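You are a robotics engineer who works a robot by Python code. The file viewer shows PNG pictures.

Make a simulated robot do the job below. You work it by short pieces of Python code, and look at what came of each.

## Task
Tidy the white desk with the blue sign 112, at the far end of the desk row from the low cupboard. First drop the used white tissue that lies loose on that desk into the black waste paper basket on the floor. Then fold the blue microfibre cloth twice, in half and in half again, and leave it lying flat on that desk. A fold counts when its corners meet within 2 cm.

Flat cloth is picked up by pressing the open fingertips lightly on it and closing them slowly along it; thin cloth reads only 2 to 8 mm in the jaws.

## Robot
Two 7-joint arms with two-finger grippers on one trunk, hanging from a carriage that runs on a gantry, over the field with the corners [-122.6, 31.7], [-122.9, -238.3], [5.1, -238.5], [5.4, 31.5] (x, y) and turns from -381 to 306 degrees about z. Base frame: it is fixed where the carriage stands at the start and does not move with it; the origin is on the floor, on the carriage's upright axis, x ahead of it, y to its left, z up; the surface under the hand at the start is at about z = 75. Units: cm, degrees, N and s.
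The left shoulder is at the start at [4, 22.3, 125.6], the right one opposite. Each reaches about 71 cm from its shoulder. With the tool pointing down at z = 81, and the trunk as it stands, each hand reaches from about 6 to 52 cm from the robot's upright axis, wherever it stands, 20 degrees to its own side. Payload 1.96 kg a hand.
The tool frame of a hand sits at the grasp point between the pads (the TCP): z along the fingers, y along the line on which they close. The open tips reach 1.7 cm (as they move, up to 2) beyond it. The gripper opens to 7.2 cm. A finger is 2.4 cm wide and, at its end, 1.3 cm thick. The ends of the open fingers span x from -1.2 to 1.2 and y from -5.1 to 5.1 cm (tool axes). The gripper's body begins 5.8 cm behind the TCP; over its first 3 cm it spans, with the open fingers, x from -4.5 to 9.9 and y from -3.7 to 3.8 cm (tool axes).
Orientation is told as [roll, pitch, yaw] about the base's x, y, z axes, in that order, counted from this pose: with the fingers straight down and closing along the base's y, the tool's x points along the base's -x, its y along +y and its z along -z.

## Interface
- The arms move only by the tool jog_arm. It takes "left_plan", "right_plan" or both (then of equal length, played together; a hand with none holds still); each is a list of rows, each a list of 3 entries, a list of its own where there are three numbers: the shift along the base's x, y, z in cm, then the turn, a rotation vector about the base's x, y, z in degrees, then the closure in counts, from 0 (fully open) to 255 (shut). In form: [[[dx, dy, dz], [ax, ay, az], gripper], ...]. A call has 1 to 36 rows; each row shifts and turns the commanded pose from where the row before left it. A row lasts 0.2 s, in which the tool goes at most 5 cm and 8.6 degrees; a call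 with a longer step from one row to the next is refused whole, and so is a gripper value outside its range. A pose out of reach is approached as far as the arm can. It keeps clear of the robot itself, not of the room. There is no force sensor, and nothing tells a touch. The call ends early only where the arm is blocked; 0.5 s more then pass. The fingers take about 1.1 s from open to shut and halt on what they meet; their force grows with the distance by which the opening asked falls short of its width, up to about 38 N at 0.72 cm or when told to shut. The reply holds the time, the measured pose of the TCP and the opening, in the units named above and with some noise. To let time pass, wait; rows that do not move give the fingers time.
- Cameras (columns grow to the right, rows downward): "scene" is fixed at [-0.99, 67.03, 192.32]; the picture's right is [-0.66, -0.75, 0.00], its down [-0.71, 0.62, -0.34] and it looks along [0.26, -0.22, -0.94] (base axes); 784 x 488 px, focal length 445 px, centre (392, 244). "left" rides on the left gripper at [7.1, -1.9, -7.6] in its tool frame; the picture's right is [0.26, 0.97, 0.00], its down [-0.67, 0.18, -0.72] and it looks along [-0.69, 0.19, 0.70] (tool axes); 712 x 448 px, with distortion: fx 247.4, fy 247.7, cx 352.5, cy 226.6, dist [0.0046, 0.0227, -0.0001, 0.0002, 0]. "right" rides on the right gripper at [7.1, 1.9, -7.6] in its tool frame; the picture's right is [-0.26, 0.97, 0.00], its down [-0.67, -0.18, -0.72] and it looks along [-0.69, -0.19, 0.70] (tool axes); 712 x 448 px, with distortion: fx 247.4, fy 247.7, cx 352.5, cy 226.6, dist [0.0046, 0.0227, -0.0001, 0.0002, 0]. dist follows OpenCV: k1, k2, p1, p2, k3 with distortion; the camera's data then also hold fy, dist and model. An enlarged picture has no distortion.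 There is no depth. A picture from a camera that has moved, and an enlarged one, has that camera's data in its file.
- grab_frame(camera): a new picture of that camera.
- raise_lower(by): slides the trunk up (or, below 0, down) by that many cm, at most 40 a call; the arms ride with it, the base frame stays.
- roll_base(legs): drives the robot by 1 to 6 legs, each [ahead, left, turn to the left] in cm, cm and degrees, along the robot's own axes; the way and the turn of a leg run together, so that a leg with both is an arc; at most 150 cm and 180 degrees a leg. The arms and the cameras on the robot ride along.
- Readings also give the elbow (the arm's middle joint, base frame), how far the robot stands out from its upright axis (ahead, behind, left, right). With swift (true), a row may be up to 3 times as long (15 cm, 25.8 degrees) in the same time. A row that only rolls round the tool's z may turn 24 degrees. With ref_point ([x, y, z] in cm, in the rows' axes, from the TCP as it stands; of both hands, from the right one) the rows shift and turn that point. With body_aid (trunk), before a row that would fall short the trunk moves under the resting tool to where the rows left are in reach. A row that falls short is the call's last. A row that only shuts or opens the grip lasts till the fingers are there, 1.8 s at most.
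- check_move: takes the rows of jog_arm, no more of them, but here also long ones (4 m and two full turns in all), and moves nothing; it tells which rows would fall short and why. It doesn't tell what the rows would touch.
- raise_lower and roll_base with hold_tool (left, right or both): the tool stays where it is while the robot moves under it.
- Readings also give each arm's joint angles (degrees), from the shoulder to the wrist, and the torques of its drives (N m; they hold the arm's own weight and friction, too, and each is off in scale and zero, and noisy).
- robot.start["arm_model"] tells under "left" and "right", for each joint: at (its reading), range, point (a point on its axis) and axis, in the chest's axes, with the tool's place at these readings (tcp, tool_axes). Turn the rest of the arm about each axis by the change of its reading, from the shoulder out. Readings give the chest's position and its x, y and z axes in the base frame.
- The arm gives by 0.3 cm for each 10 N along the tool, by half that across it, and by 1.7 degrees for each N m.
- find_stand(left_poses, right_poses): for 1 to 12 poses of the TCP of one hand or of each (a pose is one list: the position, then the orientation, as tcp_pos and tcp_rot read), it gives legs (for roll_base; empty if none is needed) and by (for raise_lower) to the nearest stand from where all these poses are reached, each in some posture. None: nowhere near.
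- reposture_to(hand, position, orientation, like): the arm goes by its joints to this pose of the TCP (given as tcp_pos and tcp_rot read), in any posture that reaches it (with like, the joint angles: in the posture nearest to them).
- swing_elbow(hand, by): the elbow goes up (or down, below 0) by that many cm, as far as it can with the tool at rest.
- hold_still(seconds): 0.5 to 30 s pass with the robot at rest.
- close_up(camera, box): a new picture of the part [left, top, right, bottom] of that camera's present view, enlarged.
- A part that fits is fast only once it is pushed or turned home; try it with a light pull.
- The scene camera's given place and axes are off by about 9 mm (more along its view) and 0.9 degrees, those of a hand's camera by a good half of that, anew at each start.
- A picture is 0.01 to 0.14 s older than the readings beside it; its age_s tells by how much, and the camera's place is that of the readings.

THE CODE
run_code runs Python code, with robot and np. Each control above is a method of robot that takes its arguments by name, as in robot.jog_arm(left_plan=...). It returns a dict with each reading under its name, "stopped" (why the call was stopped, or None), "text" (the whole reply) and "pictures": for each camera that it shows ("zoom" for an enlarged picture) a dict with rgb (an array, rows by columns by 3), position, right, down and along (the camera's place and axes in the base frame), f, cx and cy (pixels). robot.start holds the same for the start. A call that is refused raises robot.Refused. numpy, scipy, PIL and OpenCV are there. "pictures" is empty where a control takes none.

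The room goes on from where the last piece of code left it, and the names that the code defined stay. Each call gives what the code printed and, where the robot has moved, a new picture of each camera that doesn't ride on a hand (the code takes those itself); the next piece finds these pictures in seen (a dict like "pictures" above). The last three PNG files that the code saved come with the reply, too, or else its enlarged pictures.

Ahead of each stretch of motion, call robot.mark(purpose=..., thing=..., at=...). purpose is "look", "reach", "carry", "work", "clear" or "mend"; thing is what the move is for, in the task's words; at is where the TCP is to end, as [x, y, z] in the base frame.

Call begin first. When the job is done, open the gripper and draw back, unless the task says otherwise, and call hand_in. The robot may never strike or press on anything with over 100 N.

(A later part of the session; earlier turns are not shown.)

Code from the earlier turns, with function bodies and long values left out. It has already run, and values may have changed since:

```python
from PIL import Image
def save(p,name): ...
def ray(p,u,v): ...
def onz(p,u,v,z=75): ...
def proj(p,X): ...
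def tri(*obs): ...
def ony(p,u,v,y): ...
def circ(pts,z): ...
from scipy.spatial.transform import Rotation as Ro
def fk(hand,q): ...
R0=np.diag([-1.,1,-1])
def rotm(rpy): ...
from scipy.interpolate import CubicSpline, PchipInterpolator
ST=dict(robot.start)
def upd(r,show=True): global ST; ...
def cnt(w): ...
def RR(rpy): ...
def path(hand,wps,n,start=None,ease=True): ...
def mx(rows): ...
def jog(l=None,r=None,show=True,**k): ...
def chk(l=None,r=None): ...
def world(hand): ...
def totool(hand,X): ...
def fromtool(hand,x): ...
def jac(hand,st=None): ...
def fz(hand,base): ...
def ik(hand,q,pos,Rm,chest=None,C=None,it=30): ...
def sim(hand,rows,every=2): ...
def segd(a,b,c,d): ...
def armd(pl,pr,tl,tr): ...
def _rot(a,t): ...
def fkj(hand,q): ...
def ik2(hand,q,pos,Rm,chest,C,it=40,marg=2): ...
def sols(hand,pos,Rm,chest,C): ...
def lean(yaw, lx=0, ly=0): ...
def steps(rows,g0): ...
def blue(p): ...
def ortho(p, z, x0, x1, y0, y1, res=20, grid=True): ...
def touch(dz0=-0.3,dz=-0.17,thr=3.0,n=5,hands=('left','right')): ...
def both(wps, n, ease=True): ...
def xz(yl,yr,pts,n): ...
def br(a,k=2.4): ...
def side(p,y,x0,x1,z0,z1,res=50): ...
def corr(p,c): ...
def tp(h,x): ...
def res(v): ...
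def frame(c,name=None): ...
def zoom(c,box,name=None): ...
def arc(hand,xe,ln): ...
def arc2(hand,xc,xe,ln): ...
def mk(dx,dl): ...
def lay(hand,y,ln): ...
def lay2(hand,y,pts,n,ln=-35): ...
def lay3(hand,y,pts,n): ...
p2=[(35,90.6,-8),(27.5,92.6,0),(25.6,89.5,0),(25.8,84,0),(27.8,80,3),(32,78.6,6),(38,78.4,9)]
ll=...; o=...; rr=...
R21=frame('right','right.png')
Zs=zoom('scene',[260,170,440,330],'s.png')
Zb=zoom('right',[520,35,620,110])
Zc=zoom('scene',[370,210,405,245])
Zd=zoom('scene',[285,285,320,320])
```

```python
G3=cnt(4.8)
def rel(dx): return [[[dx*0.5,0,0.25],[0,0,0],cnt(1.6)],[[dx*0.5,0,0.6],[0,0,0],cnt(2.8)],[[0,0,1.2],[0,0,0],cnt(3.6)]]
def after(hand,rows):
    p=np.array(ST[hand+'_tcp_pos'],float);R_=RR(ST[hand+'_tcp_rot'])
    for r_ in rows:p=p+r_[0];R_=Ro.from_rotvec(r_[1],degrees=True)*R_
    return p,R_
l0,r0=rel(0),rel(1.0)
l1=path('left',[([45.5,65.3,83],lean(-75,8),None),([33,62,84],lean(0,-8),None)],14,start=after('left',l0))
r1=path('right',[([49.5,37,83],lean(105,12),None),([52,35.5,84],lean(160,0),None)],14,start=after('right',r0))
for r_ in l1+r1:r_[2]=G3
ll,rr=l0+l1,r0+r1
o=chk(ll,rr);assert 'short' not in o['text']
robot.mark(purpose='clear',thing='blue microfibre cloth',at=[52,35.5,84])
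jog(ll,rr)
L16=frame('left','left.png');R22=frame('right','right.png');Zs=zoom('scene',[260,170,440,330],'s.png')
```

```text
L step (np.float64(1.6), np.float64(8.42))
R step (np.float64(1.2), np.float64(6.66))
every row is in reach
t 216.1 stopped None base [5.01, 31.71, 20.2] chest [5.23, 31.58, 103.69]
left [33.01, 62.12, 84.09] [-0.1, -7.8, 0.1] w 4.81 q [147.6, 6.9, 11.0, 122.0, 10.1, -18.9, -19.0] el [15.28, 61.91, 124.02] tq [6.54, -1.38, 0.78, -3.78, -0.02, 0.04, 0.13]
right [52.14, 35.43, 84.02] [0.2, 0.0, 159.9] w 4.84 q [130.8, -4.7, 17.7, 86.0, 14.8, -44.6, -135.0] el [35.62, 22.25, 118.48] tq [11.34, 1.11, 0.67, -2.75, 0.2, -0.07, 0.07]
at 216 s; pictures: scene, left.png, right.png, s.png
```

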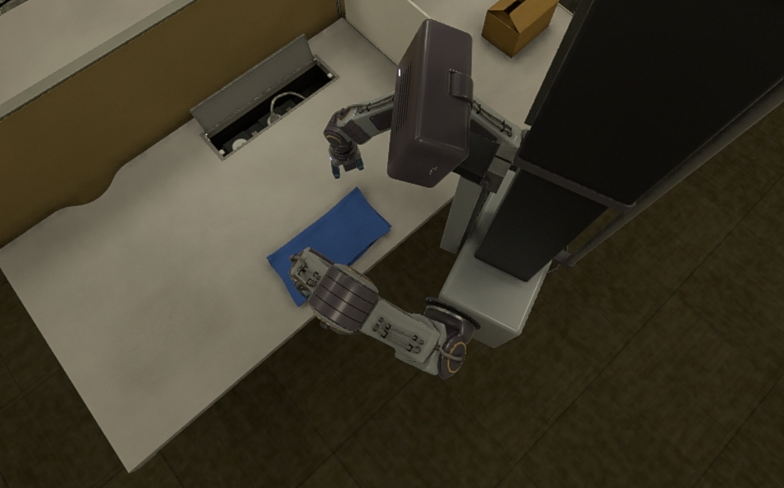

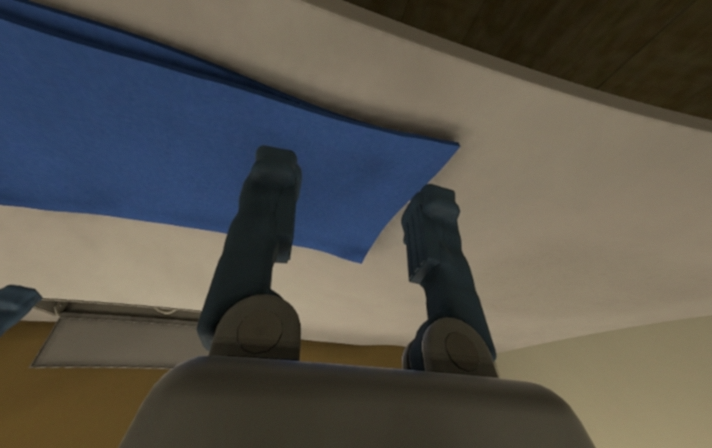

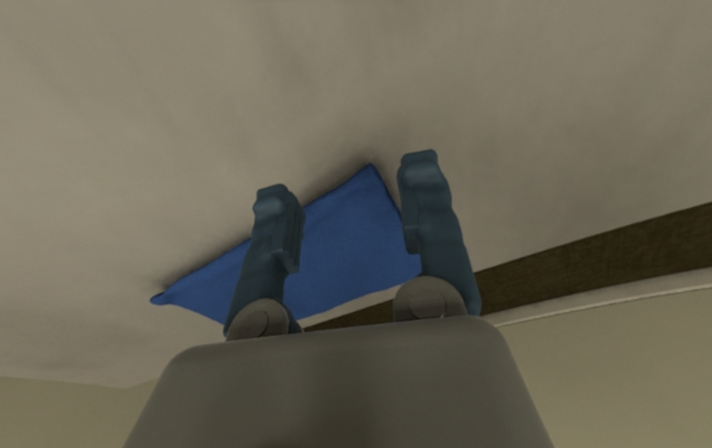

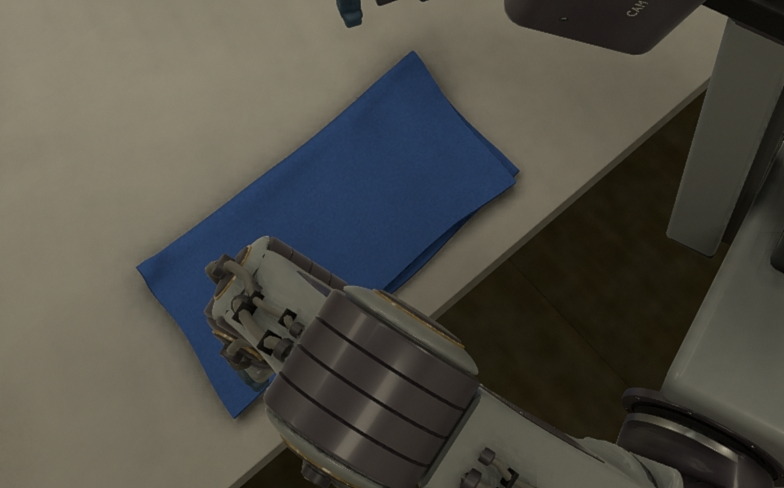

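```python
Za=zoom('left',[380,105,480,168]);Image.fromarray(br(Za['rgb'],2.4)).save('a.png')
Image.fromarray(np.vstack([ortho(Zs,75.5,29,54,32,73,24),ortho(L16,75.5,29,54,32,73,24)])).save('o.png')
Zb=zoom('right',[130,150,430,339]);Image.fromarray(br(Zb['rgb'],2)).save('b.png')
print('crease ends',onz(Zs,414,51,75.8),onz(Zs,136,268,75.8),onz(L16,362,263,75.8),onz(R22,371,163,75.6))
print('T_L',onz(L16,460,146,75.6),onz(Zs,236,418,75.6))
```

```text
crease ends [49.66 35.08 75.8 ] [49.94 67.32 75.8 ] [51.36 67.91 75.8 ] [49.21 35.34 75.6 ]
T_L [33.77 69.44 75.6 ] [33.44 69.06 75.6 ]
at 216 s; pictures: a.png, o.png, b.png
```

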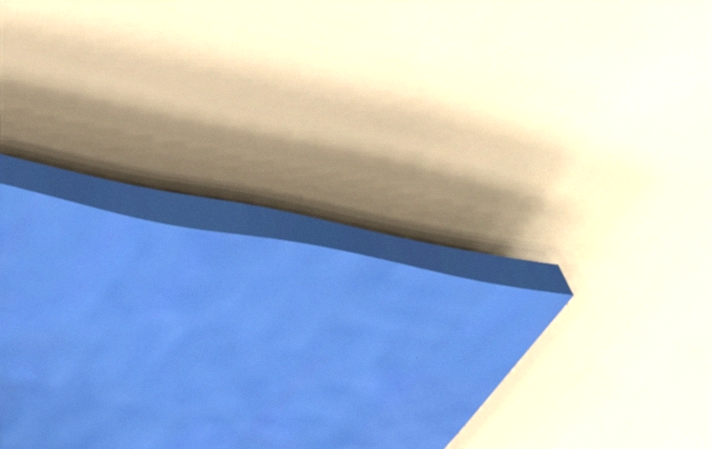

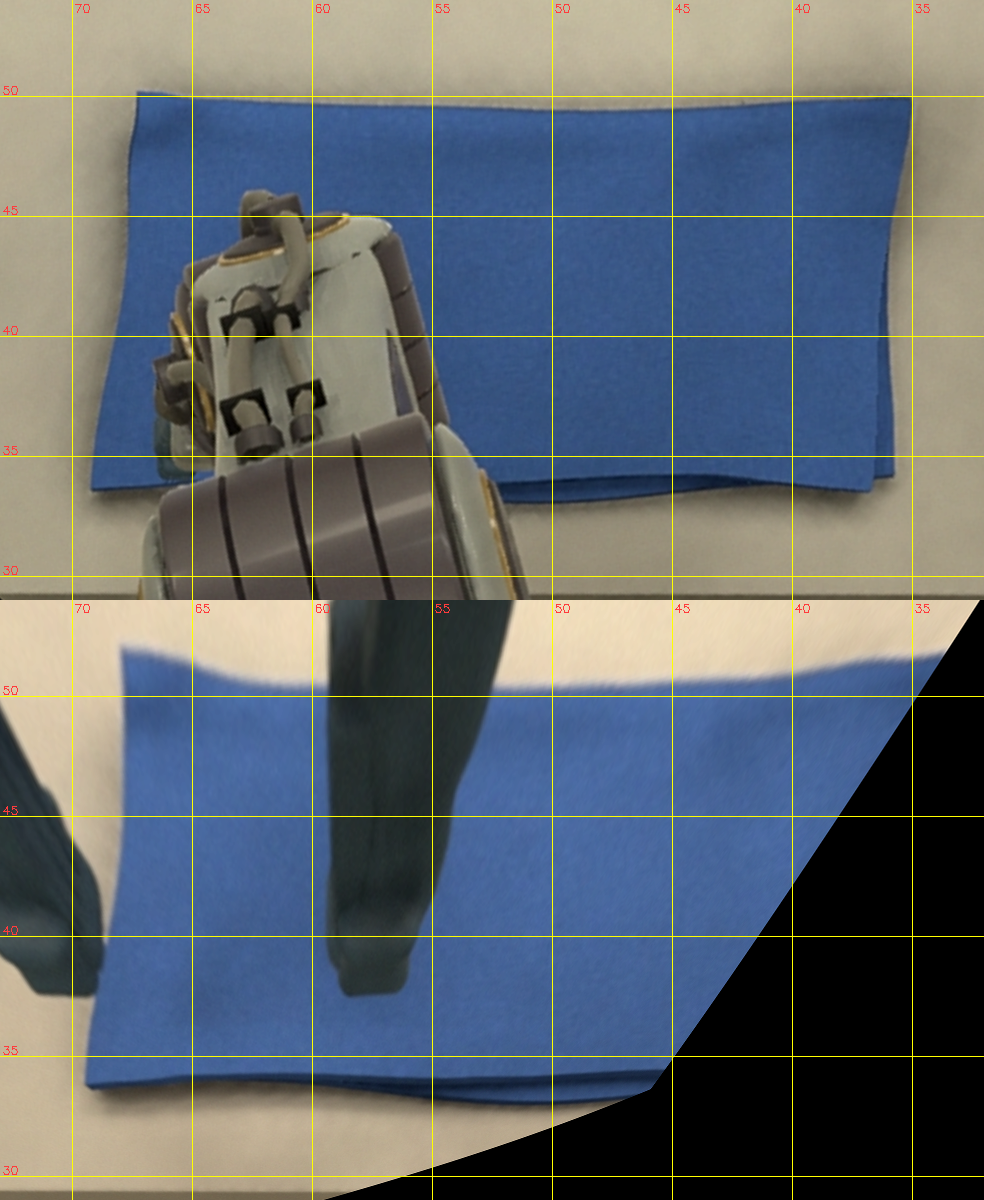

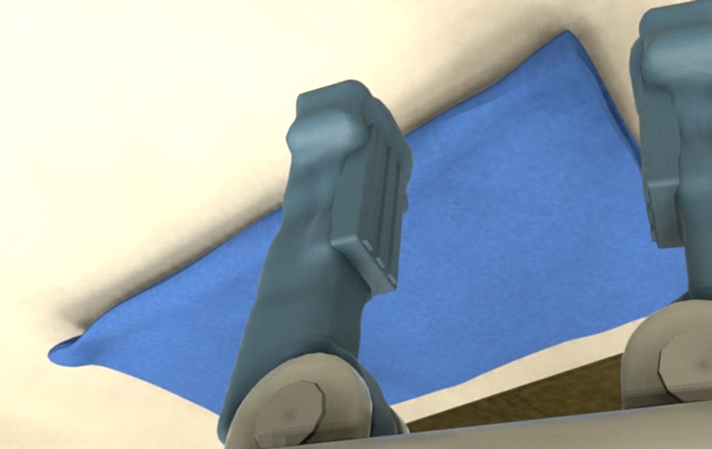

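```python
robot.mark(purpose='reach',thing='blue microfibre cloth',at=[47.6,51.8,77.5])
upd(robot.roll_base(legs=[[0,0,20]],hold_tool='left'))
R23=frame('right','right.png')
ll=path('left',[([35.3,53.5,82.5],lean(0,-8),G3),([35.8,52.0,80.5],None,None),([35.8,52.0,78.3],None,None)],9)
rr=path('right',[([47.6,51.8,81.5],lean(180,0),G3),([47.6,51.8,78.3],None,None)],9)
o=chk(ll,rr)
pl=sim('left',ll,9)[-1];pr=sim('right',rr,9)[-1];print('gap',armd(pl,pr,np.array([35.8,52,78.3]),np.array([47.6,51.8,78.3])))
```

```text
t 219.5 stopped None base [5.0, 31.83, 40.4] chest [5.24, 31.57, 103.69]
left [33.04, 62.23, 84.03] [0.2, -7.7, 0.0] w 4.81 q [137.9, -9.8, 24.3, 99.7, 8.3, -30.3, -21.0] el [11.73, 59.22, 120.73] tq [8.07, 3.6, 0.7, -4.44, -0.21, 0.09, 0.04]
right [47.93, 51.49, 84.05] [0.1, 0.1, 180.0] w 4.84 q [130.8, -4.7, 17.7, 86.0, 14.8, -44.6, -135.0] el [36.92, 33.12, 118.39] tq [11.46, 1.56, 0.52, -2.73, 0.07, -0.02, 0.0]
L step (np.float64(2.3), np.float64(0.09))
R step (np.float64(0.96), np.float64(0.05))
every row is in reach
8 [35.8 52.  78.3] err 0.01 [129. -23.  35.  94.  15. -24. -10.] el [ 16.37  54.97 116.59] j5 [ 29.78  51.53 101.35]
8 [47.6 51.8 78.3] err 0.00 [ 122.   -6.   17.   84.   14.  -38. -134.] el [ 38.19  35.02 115.02] j5 [ 44.62  48.75 101.09]
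gap 11.801694793545547
at 219 s; pictures: scene, right.png
```

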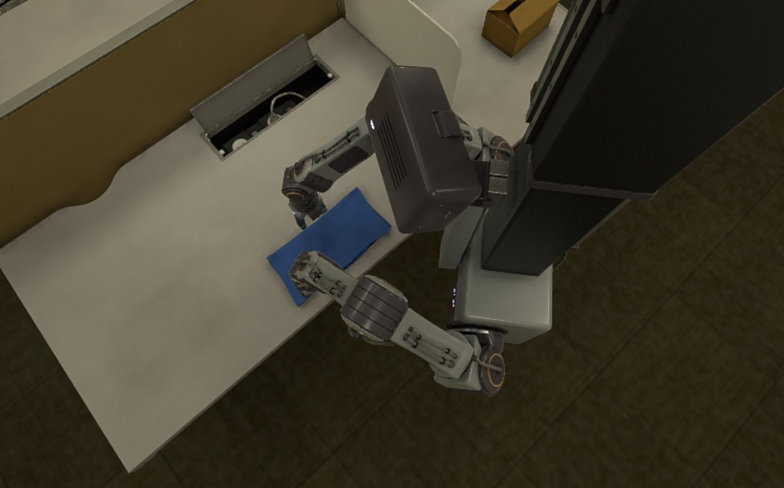

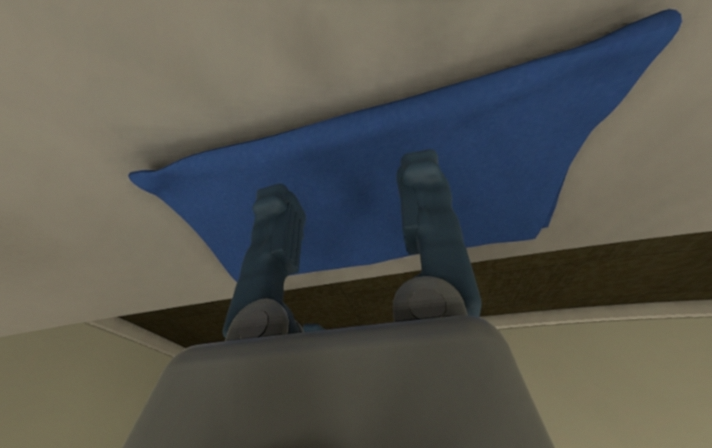

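```python
print('crease',onz(R23,350,113,75.4),onz(R23,280,132,75.4),onz(R23,420,94,75.4))
xc=onz(R23,350,113,75.4)[0];xr=float(np.clip(xc-1.75,47.0,47.7));print(xr)
ll=path('left',[([35.3,53.5,82.5],lean(0,-8),G3),([35.8,52.0,80.5],None,None),([35.8,52.0,78.3],None,None)],9)
rr=path('right',[([xr,51.8,81.5],lean(180,0),G3),([xr,51.8,78.3],None,None)],9)
o=chk(ll,rr);assert 'short' not in o['text']
jog(ll,rr)
B={h:np.array(ST[h+'_joint torques']) for h in('left','right')}
L17=frame('left');R24=frame('right')
Za=zoom('left',[190,70,530,284]);Zb=zoom('right',[170,70,510,284])
Image.fromarray(br(Za['rgb'],2)).save('a.png');Image.fromarray(br(Zb['rgb'],2)).save('b.png')
Image.fromarray(np.vstack([ortho(R24,75.5,29,54,32,73,22),ortho(L17,75.5,29,54,32,73,22)])).save('o.png')
```

```text
crease [48.96 50.98 75.4 ] [49.   55.89 75.4 ] [48.9  46.56 75.4 ]
47.20754597682715
L step (np.float64(2.3), np.float64(0.09))
R step (np.float64(0.97), np.float64(0.05))
every row is in reach
t 221.8 stopped None base [5.0, 31.83, 40.4] chest [5.23, 31.58, 103.66]
left [35.81, 51.94, 78.4] [-0.1, -8.0, 0.1] w 4.81 q [122.3, -15.8, 44.8, 92.6, 31.1, -21.2, -18.7] el [15.89, 58.51, 114.83] tq [7.44, 5.15, 2.36, -3.43, -0.07, 0.07, 0.11]
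right [47.16, 51.66, 78.33] [0.1, 0.1, 180.0] w 4.84 q [122.4, -6.4, 17.0, 84.5, 14.1, -37.6, -133.8] el [37.86, 35.15, 114.94] tq [11.56, 1.47, 0.77, -2.33, 0.12, -0.05, -0.02]
at 222 s; pictures: scene, a.png, b.png, o.png
```

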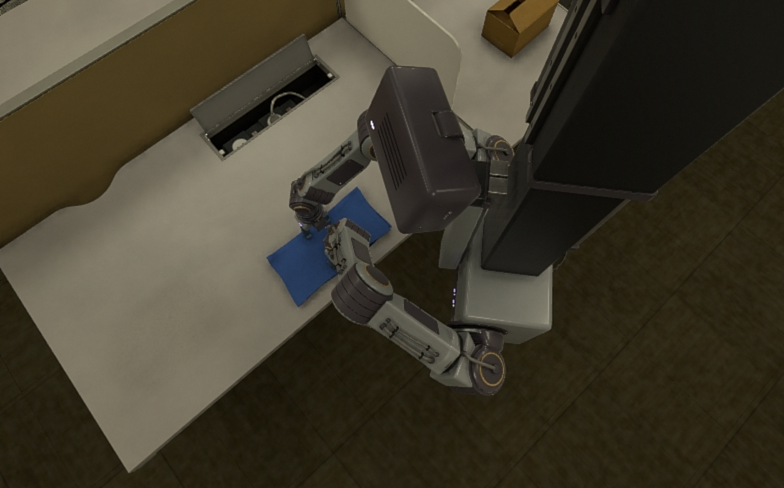

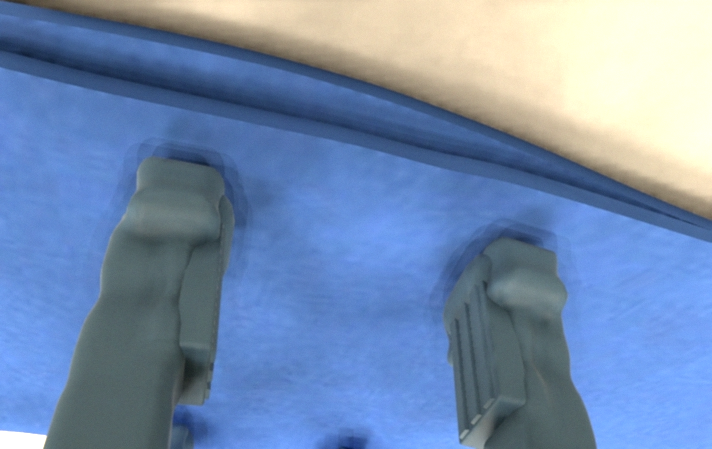

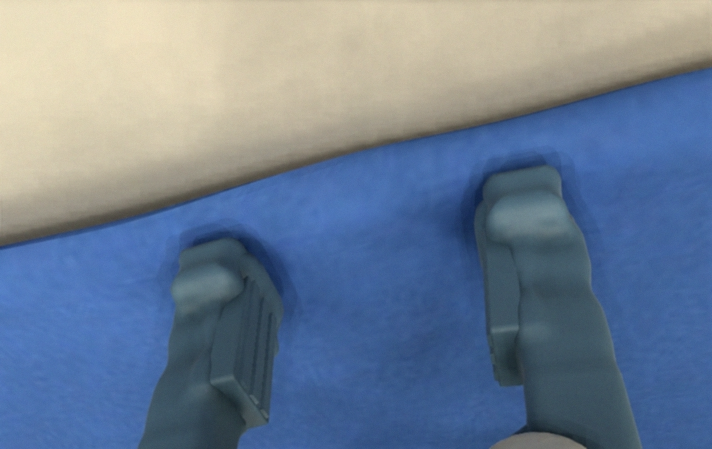

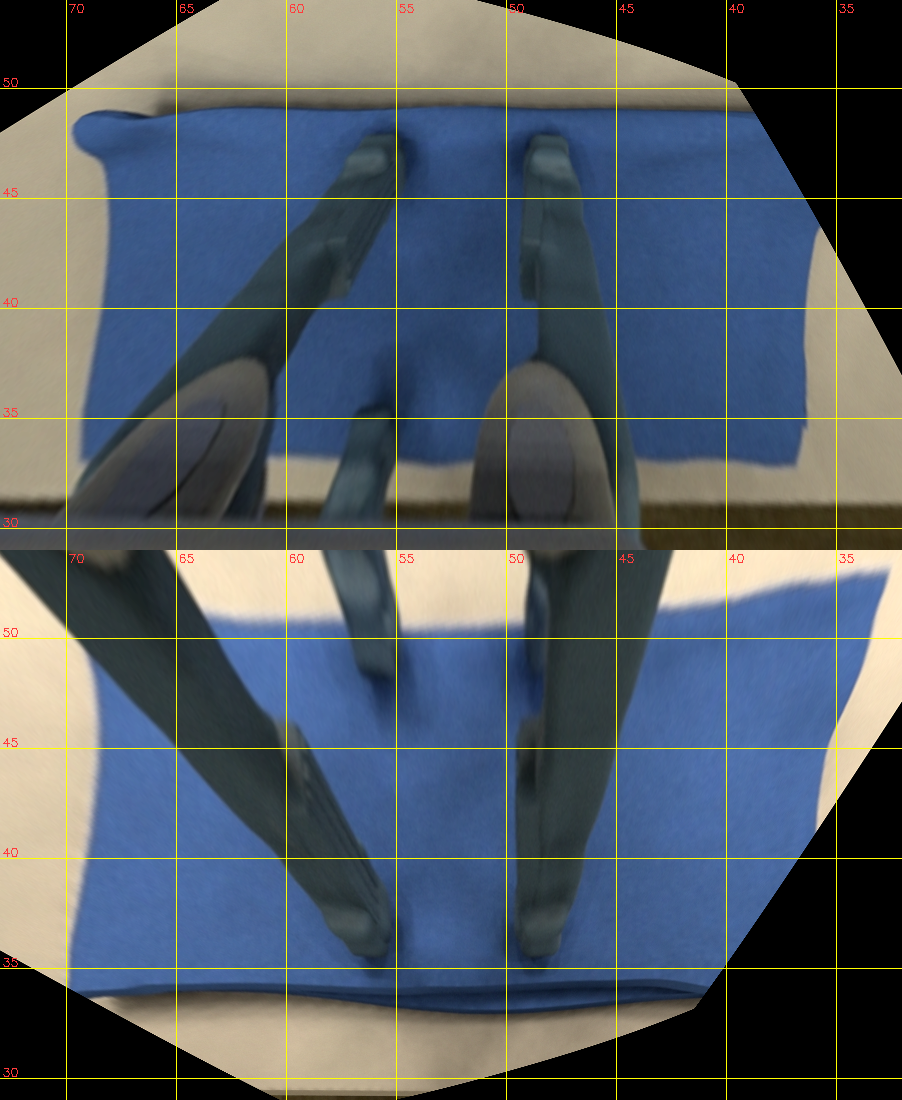

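```python
jog([[[-0.15,0.05,-0.45],[0,0,0],G3]],[[[0.1,0.1,-0.55],[0,0,0],G3]],show=False)
print(ST['left_tcp_pos'],ST['right_tcp_pos'],[fz(h,B[h]) for h in B])
touch(dz0=-0.25,dz=-0.15,thr=4.0,n=5)
Zs4=zoom('scene',[260,170,440,330])
PRE2={h:np.array(ST[h+'_tcp_pos']) for h in B}
assert ST['left_tcp_pos'][2]<77.95 and ST['right_tcp_pos'][2]<77.8
gs=np.linspace(G3,255,10)[1:];dzs=[-0.01,-0.01,-0.01,-0.02,-0.02,-0.03,-0.04,-0.03,-0.02]
rows=[[[0,0,d],[0,0,0],int(round(g))] for g,d in zip(gs,dzs)]
r=jog(rows,rows);print([fz(h,B[h]) for h in B])
Za=zoom('left',[190,70,530,284]);Zb=zoom('right',[170,70,510,284]);Zs5=zoom('scene',[260,170,440,330])
Image.fromarray(br(Za['rgb'],2)).save('a.png');Image.fromarray(br(Zb['rgb'],2)).save('b.png')
Image.fromarray(np.vstack([ortho(Zs4,75.5,31,52,32,73,22),ortho(Zs5,75.5,31,52,32,73,22)])).save('o.png')
```

```text
[35.72, 52.0, 77.95] [47.23, 51.58, 77.8] [1.9, 1.2]
left -0.25 [35.71, 52.02, 77.62] [-0.1, -8.0, 0.1] F 2.9
right -0.25 [47.2, 51.74, 77.74] [0.1, 0.0, 180.0] F 1.6
left -0.4 [35.57, 52.0, 77.57] [0.0, -8.1, 0.1] F 5.1
right -0.4 [47.26, 51.69, 77.68] [0.1, 0.0, 180.0] F 2.8
left -0.4 [35.57, 51.99, 77.57] [0.0, -8.1, 0.1] F 4.2
right -0.55 [47.32, 51.72, 77.53] [0.1, 0.0, 180.0] F 4.7
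t 255.4 stopped None base [5.0, 31.83, 40.4] chest [5.23, 31.71, 103.53]
left [35.79, 51.95, 77.44] [0.0, -8.3, 0.0] w 0.83 q [121.0, -16.3, 44.0, 92.3, 30.6, -19.9, -18.6] el [16.72, 58.56, 114.29] tq [6.65, 3.87, 1.2, -1.76, 0.22, -0.27, 0.1]
right [47.28, 51.98, 77.44] [-0.1, -0.3, -179.9] w 0.83 q [120.5, -6.5, 16.6, 83.1, 13.5, -37.1, -133.9] el [37.98, 35.09, 114.06] tq [9.36, 1.02, -0.67, -1.51, 0.29, -0.01, 0.04]
[5.1, 5.5]
at 255 s; pictures: scene, a.png, b.png, o.png
```

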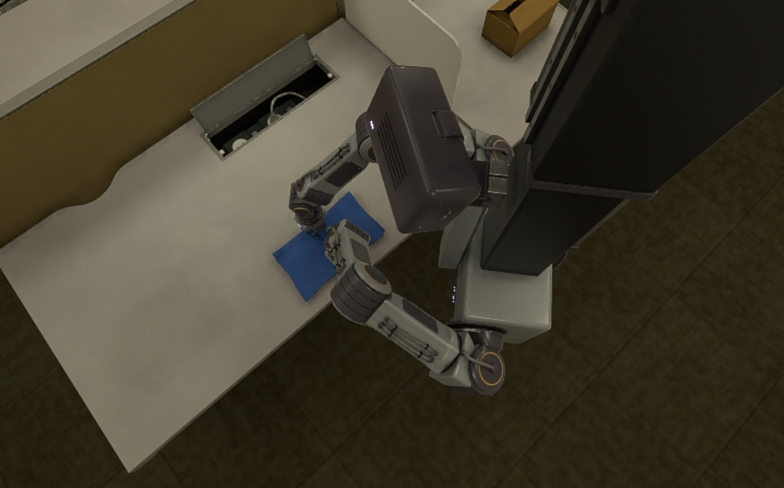

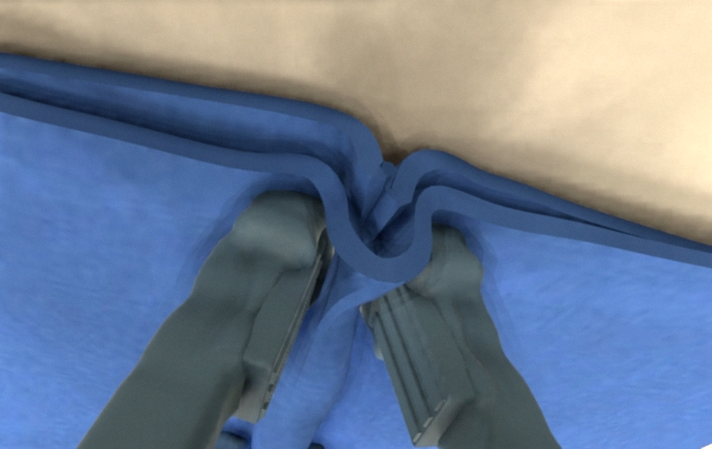

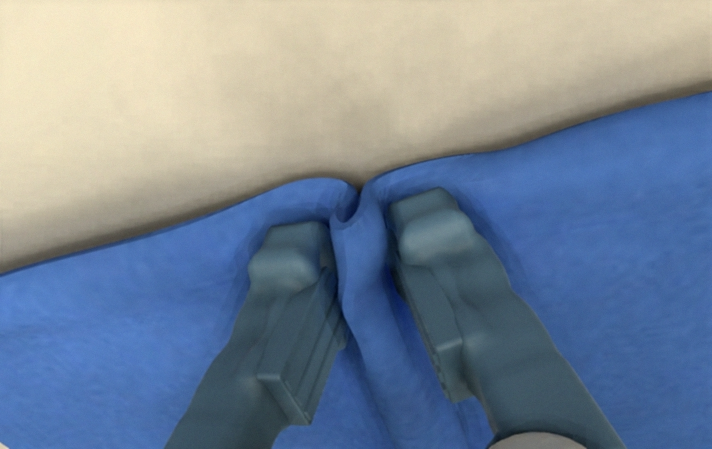

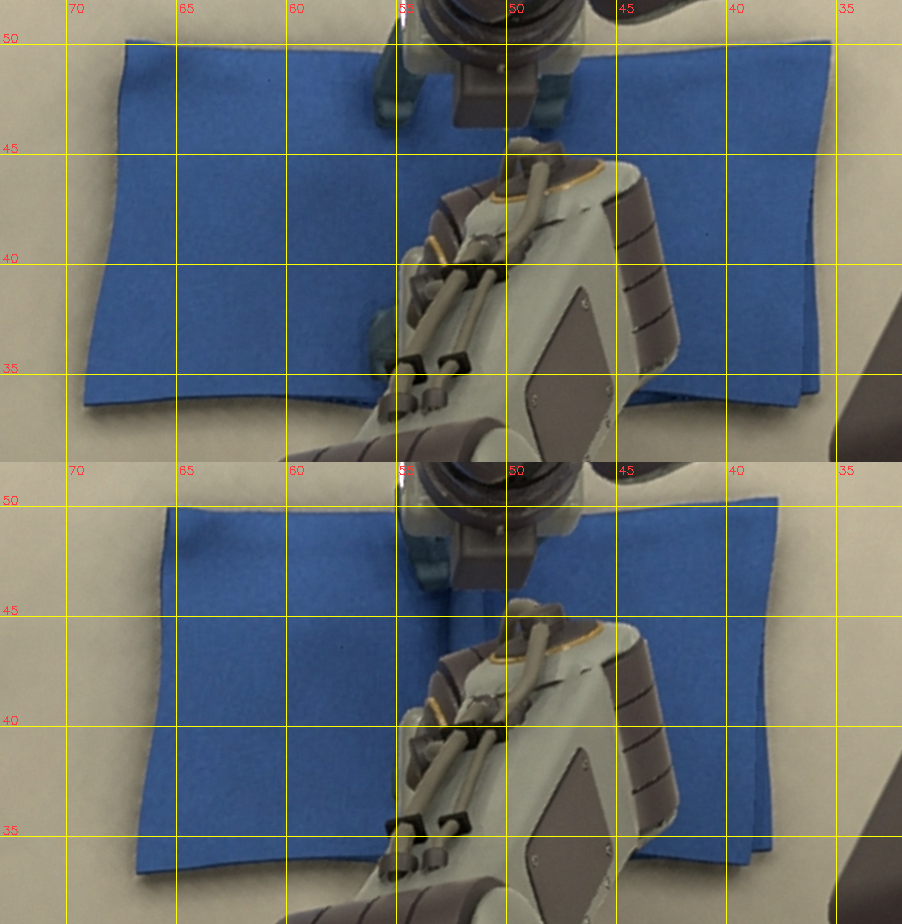

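```python
robot.mark(purpose='work',thing='blue microfibre cloth',at=[47.3,52,93.5])
ll,rr=both([(0,0,6),(0,0,16.1)],11)
o=chk(ll,rr)
if 'short' not in o['text']:
    jog(ll,rr)
    Za=zoom('left',[230,10,510,250]);Zb=zoom('right',[200,10,480,250]);Zs=zoom('scene',[260,170,400,310],'s.png')
    Image.fromarray(br(Za['rgb'],1.8)).save('a.png');Image.fromarray(br(Zb['rgb'],1.8)).save('b.png')
```

```text
L step (np.float64(2.01), np.float64(0.0))
R step (np.float64(2.01), np.float64(0.0))
every row is in reach
t 258.0 stopped None base [5.0, 31.82, 40.4] chest [5.21, 31.56, 103.49]
left [35.78, 52.01, 93.36] [0.1, -8.2, 0.2] w 0.8 q [143.3, -9.0, 53.3, 92.9, 34.9, -42.5, -19.3] el [10.39, 57.13, 123.06] tq [7.26, 6.31, 1.7, -5.54, -0.14, -0.03, 0.07]
right [47.2, 51.94, 93.12] [0.0, -0.4, -179.9] w 0.83 q [142.5, -5.1, 18.0, 84.5, 12.7, -57.8, -133.1] el [34.29, 31.0, 122.57] tq [11.14, 1.44, -0.02, -3.16, 0.15, -0.11, 0.04]
at 260 s; pictures: scene, s.png, a.png, b.png
```

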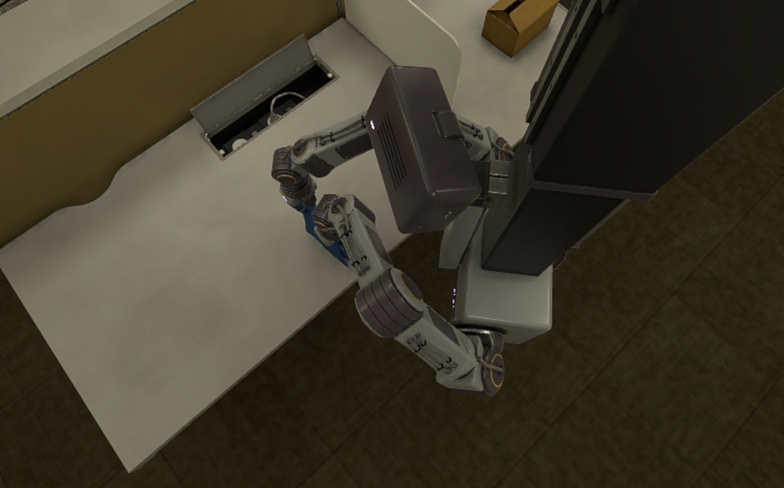

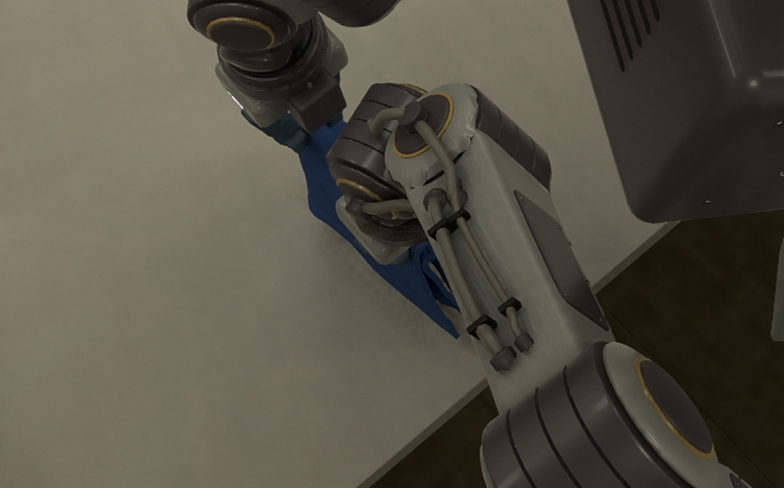

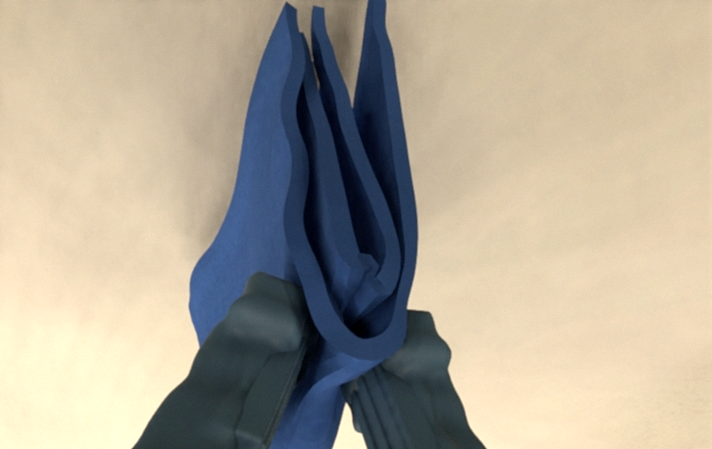

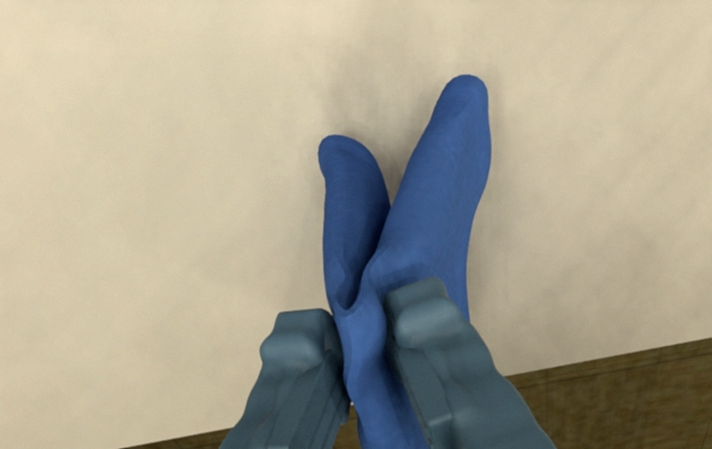

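```python
# pair pose: centre, turn about z, forward lean (about the pinch line)
pl0,pr0=np.array(ST['left_tcp_pos']),np.array(ST['right_tcp_pos']);HS=np.linalg.norm((pl0-pr0)[:2])/2;print(HS)
def pair(c,th,ln):
    Rz=Ro.from_euler('z',th,degrees=True);Rl=Ro.from_euler('y',ln,degrees=True);c=np.array(c,float)
    return (c+Rz.apply([-HS,0,0]),Rl*Rz*lean(0,-8)),(c+Rz.apply([HS,0,0]),Rl*Rz*lean(180,0))
for h in (5,10,15,20):
  for yc in (31.5+40*np.tan(np.radians(h))-1,):
    C=Ro.from_euler('z',h,degrees=True).as_matrix();ch=np.array([5.2,31.55,103.5]);row=[]
    for c,th,ln in [((35,yc-1,93.5),-65,0),((25.5,yc-2,93),-90,0),((25.3,yc-2,85),-90,15),((28.5,yc-1,79.5),-90,30),((38,yc,78.6),-90,30),((48.5,yc,78.4),-90,30)]:
        (tl,Rl),(tr,Rr_)=pair(c,th,ln)
        A=sols('left',tl,Rl.as_matrix()@R0,ch,C);Bq=sols('right',tr,Rr_.as_matrix()@R0,ch,C);row.append('%d/%d'%(len(A),len(Bq)))
    print(h,round(yc,1),row,[np.round(x[0][0]) for x in (A,Bq) if x])
```

```text
5.710107266943416
5 34.0 ['2/3', '2/3', '4/4', '4/4', '4/4', '4/4'] [array([ 95., -11.,  14.,  34., -25., -89., -52.]), array([102., -11.,   9.,  48., -25., -82., -47.])]
10 37.6 ['2/3', '2/3', '4/4', '4/4', '4/4', '4/4'] [array([ 87., -15.,  14.,  17., -17., -99., -63.]), array([104.,  -9.,   9.,  51., -24., -80., -44.])]
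15 41.2 ['2/2', '3/4', '4/4', '4/4', '4/4', '0/4'] [array([105.,  -8.,  10.,  53., -24., -77., -41.])]
20 45.1 ['2/4', '3/4', '4/4', '4/4', '4/4', '0/4'] [array([104.,  -6.,  12.,  53., -23., -77., -38.])]
at 260 s; pictures: none, as the robot has not moved
```

```python
robot.mark(purpose='work',thing='blue microfibre cloth',at=[48.3,30.3,78.5])
upd(robot.roll_base(legs=[[0,0,-32]]))
def pairpath(keys,n):
    # dense rigid path of the two hands
    pl_,pr_=np.array(ST['left_tcp_pos']),np.array(ST['right_tcp_pos']);d=pr_-pl_
    k=np.array([list((pl_+pr_)/2)+[np.degrees(np.arctan2(d[1],d[0])),LN0]]+[list(c)+[th,ln] for c,th,ln in keys],float)
    seg=np.maximum(np.linalg.norm(np.diff(k[:,:3],axis=0),axis=1),np.abs(np.diff(k[:,3:],axis=0)).max(1)*0.3);s=np.r_[0,np.cumsum(seg)]/seg.sum()
    m=3;v=np.ones(n);v[:m]=np.arange(1,m+1)/(m+1);v[-m:]=np.arange(m,0,-1)/(m+1);t=np.r_[0,np.cumsum(v)]/v.sum()
    K=PchipInterpolator(s,k)(np.clip(t,0,1));PP=[pair(x[:3],x[3],x[4]) for x in K];out=[]
    for j in (0,1): out.append([[(PP[i+1][j][0]-PP[i][j][0]).tolist(),np.degrees((PP[i+1][j][1]*PP[i][j][1].inv()).as_rotvec()).tolist(),255] for i in range(n)])
    return out
LN0=0
keys=[((35,33,93.6),-68,0),((26.8,35,93.2),-90,0),((25.2,35.5,89.5),-90,8),((25.4,36,84),-90,20),((28,36,80),-90,30),((32,36,78.8),-90,30),((37,36,78.6),-90,30)]
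ll,rr=pairpath(keys,30);o=chk(ll,rr)
```

```text
t 262.5 stopped None base [5.22, 31.66, 8.3] chest [5.21, 31.59, 103.49]
left [41.99, 32.63, 93.41] [-0.1, -8.2, -31.9] w 0.73 q [143.2, -9.0, 53.3, 92.9, 34.9, -42.5, -19.2] el [23.16, 50.19, 122.75] tq [6.59, 7.59, 1.95, -5.24, -0.2, 0.02, 0.03]
right [51.59, 26.22, 93.16] [0.0, -0.4, 148.1] w 0.83 q [142.5, -5.1, 18.0, 84.5, 12.6, -57.8, -133.2] el [29.47, 15.9, 122.85] tq [10.33, 1.58, -0.48, -3.44, 0.2, -0.05, 0.11]
L step (np.float64(1.95), np.float64(5.65))
R step (np.float64(2.38), np.float64(5.65))
every row is in reach
at 263 s; pictures: scene
```

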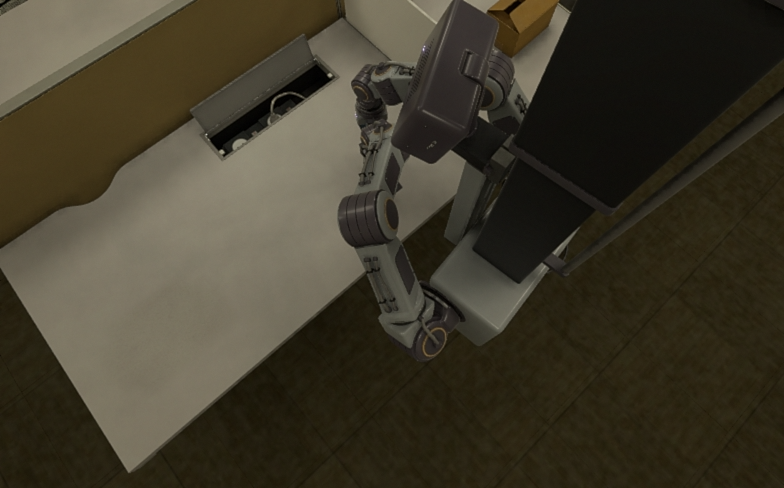

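```python
assert 'short' not in o['text']
jog(ll,rr);LN0=30
L18=frame('left','left.png');R25=frame('right','right.png');Zs=zoom('scene',[320,160,450,290],'s.png')
```

```text
t 270.5 stopped None base [5.22, 31.65, 8.3] chest [5.22, 31.56, 103.49]
left [36.92, 41.6, 78.63] [-30.2, -6.2, -84.6] w 0.54 q [116.8, -3.1, 33.7, 87.8, 23.2, -58.7, -85.5] el [30.28, 54.72, 112.88] tq [8.58, 1.18, 1.97, -3.29, -0.34, -0.44, 0.1]
right [37.14, 30.33, 78.53] [30.0, -1.4, 91.2] w 0.76 q [117.3, 0.1, 36.8, 93.4, 26.3, -53.8, -74.9] el [35.98, 15.37, 113.49] tq [10.41, 1.02, 3.87, -1.45, -0.14, -0.55, 0.03]
at 272 s; pictures: scene, left.png, right.png, s.png
```

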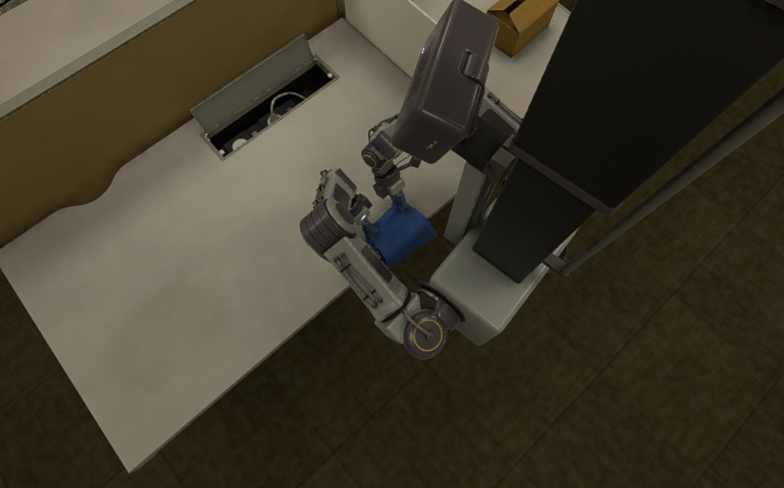

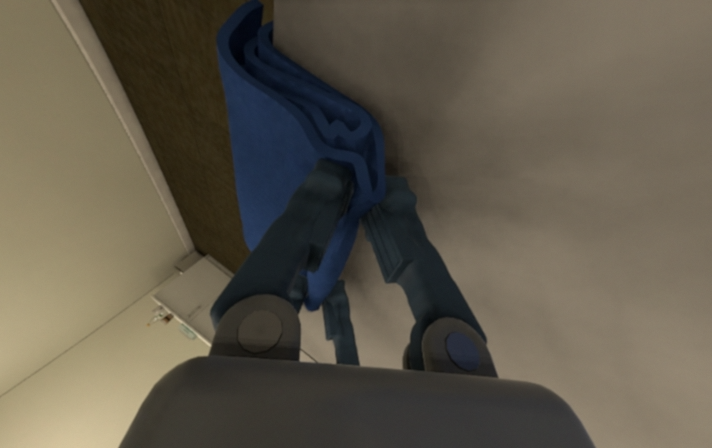

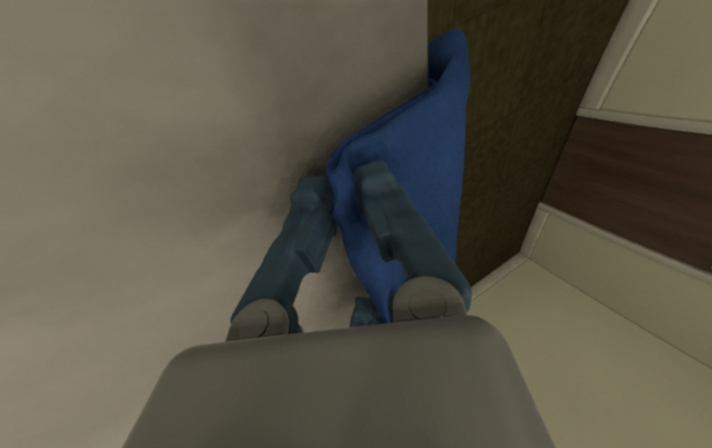

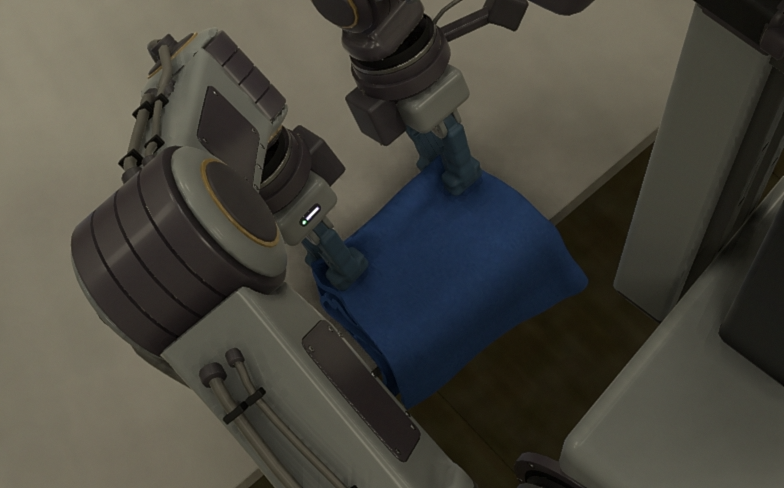

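```python
Za=zoom('left',[190,0,430,230]);Image.fromarray(br(Za['rgb'],2.6)).save('a.png')
Zc=zoom('left',[290,85,410,225]);Image.fromarray(br(Zc['rgb'],2.8)).save('c.png')
Zb=zoom('right',[300,10,500,230]);Image.fromarray(br(Zb['rgb'],2.4)).save('b.png')
```

```text
at 272 s; pictures: a.png, c.png, b.png
```

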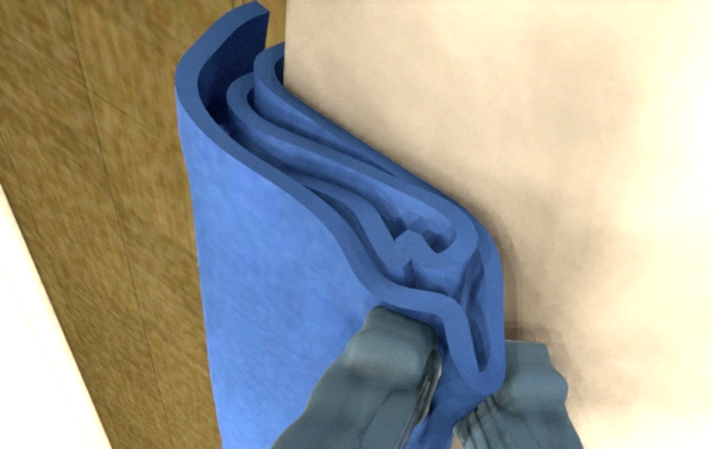

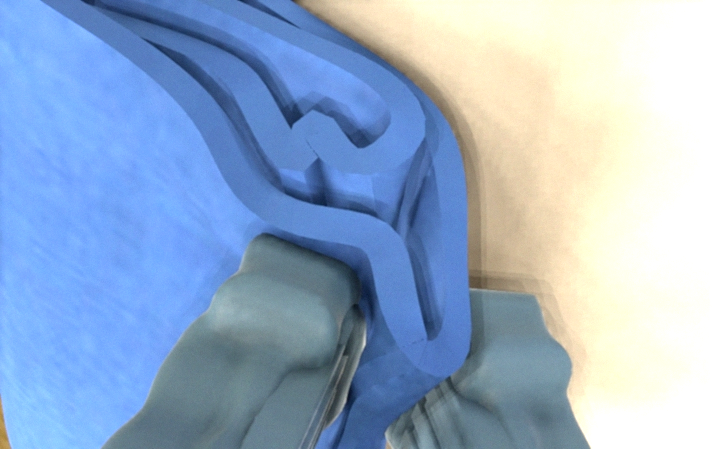

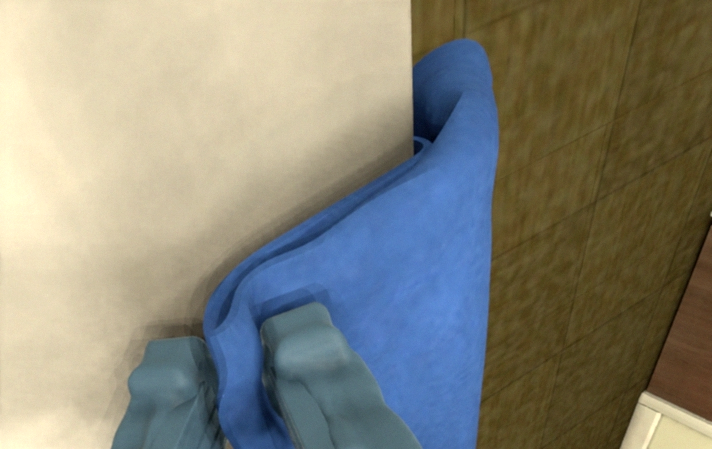

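```python
for y in (43.2,43.6): print('outer apex',ony(Zc,438,362,y),'outer top bend',ony(Zc,385,235,y),'bottom',ony(Zc,445,150,y))
for y in (44.0,44.4,44.8): print('inner',ony(Zc,408,125,y),ony(Zc,365,160,y),ony(Zc,308,122,y),ony(Zc,285,155,y))
Image.fromarray(np.vstack([side(Za,43.4,26,41,72,81,60),side(Za,44.3,26,41,72,81,60)])).save('side.png')
```

```text
outer apex [37.38 43.2  78.47] outer top bend [35.9  43.2  77.18] bottom [35.53 43.2  74.94]
outer apex [37.45 43.6  78.89] outer top bend [36.06 43.6  77.69] bottom [35.72 43.6  75.6 ]
inner [35.36 44.   76.24] [35.4 44.  77.3] [34.6  44.   77.29] [34.79 44.   78.02]
inner [35.59 44.4  76.9 ] [35.62 44.4  77.88] [34.89 44.4  77.87] [35.07 44.4  78.54]
inner [35.82 44.8  77.56] [35.85 44.8  78.46] [35.18 44.8  78.45] [35.34 44.8  79.07]
at 272 s; pictures: side.png
```

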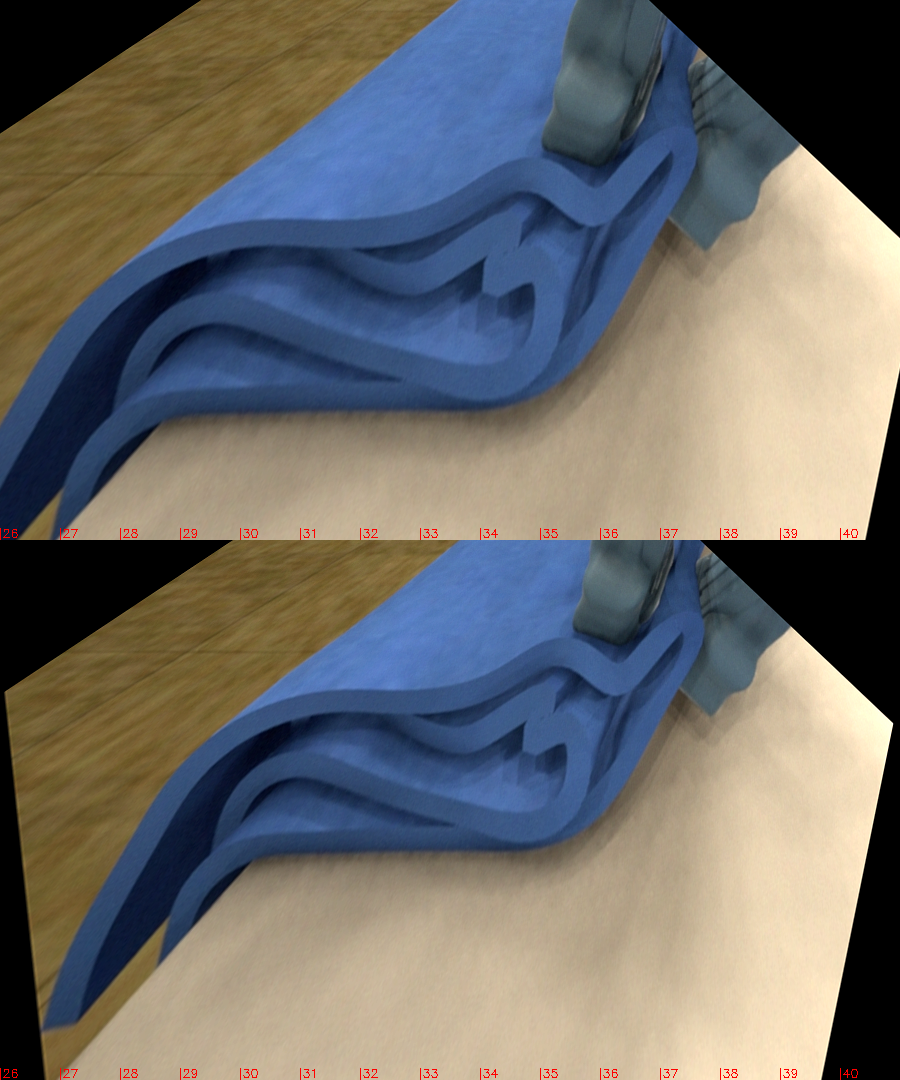

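```python
ll,rr=both([(11.6,0,-0.2)],10);o=chk(ll,rr);assert 'short' not in o['text']
jog(ll,rr)
L19=frame('left','left.png');R26=frame('right','right.png');Zs=zoom('scene',[320,160,450,290],'s.png')
```

```text
L step (np.float64(1.66), np.float64(0.0))
R step (np.float64(1.66), np.float64(0.0))
every row is in reach
t 274.2 stopped None base [5.22, 31.65, 8.3] chest [5.2, 31.57, 103.49]
left [48.55, 41.72, 78.42] [-30.3, -6.1, -84.2] w 0.54 q [92.6, -17.4, 14.7, 26.7, 12.2, -93.2, -85.0] el [31.81, 49.31, 102.23] tq [10.23, -0.74, 0.36, -5.27, -0.15, -0.32, 0.14]
right [48.57, 30.38, 78.32] [30.0, -1.4, 91.2] w 0.76 q [103.6, -10.7, 20.1, 50.3, 19.7, -80.3, -82.7] el [36.67, 19.36, 106.9] tq [13.33, 1.21, 1.17, -2.32, 0.07, -0.59, -0.05]
at 274 s; pictures: scene, left.png, right.png, s.png
```

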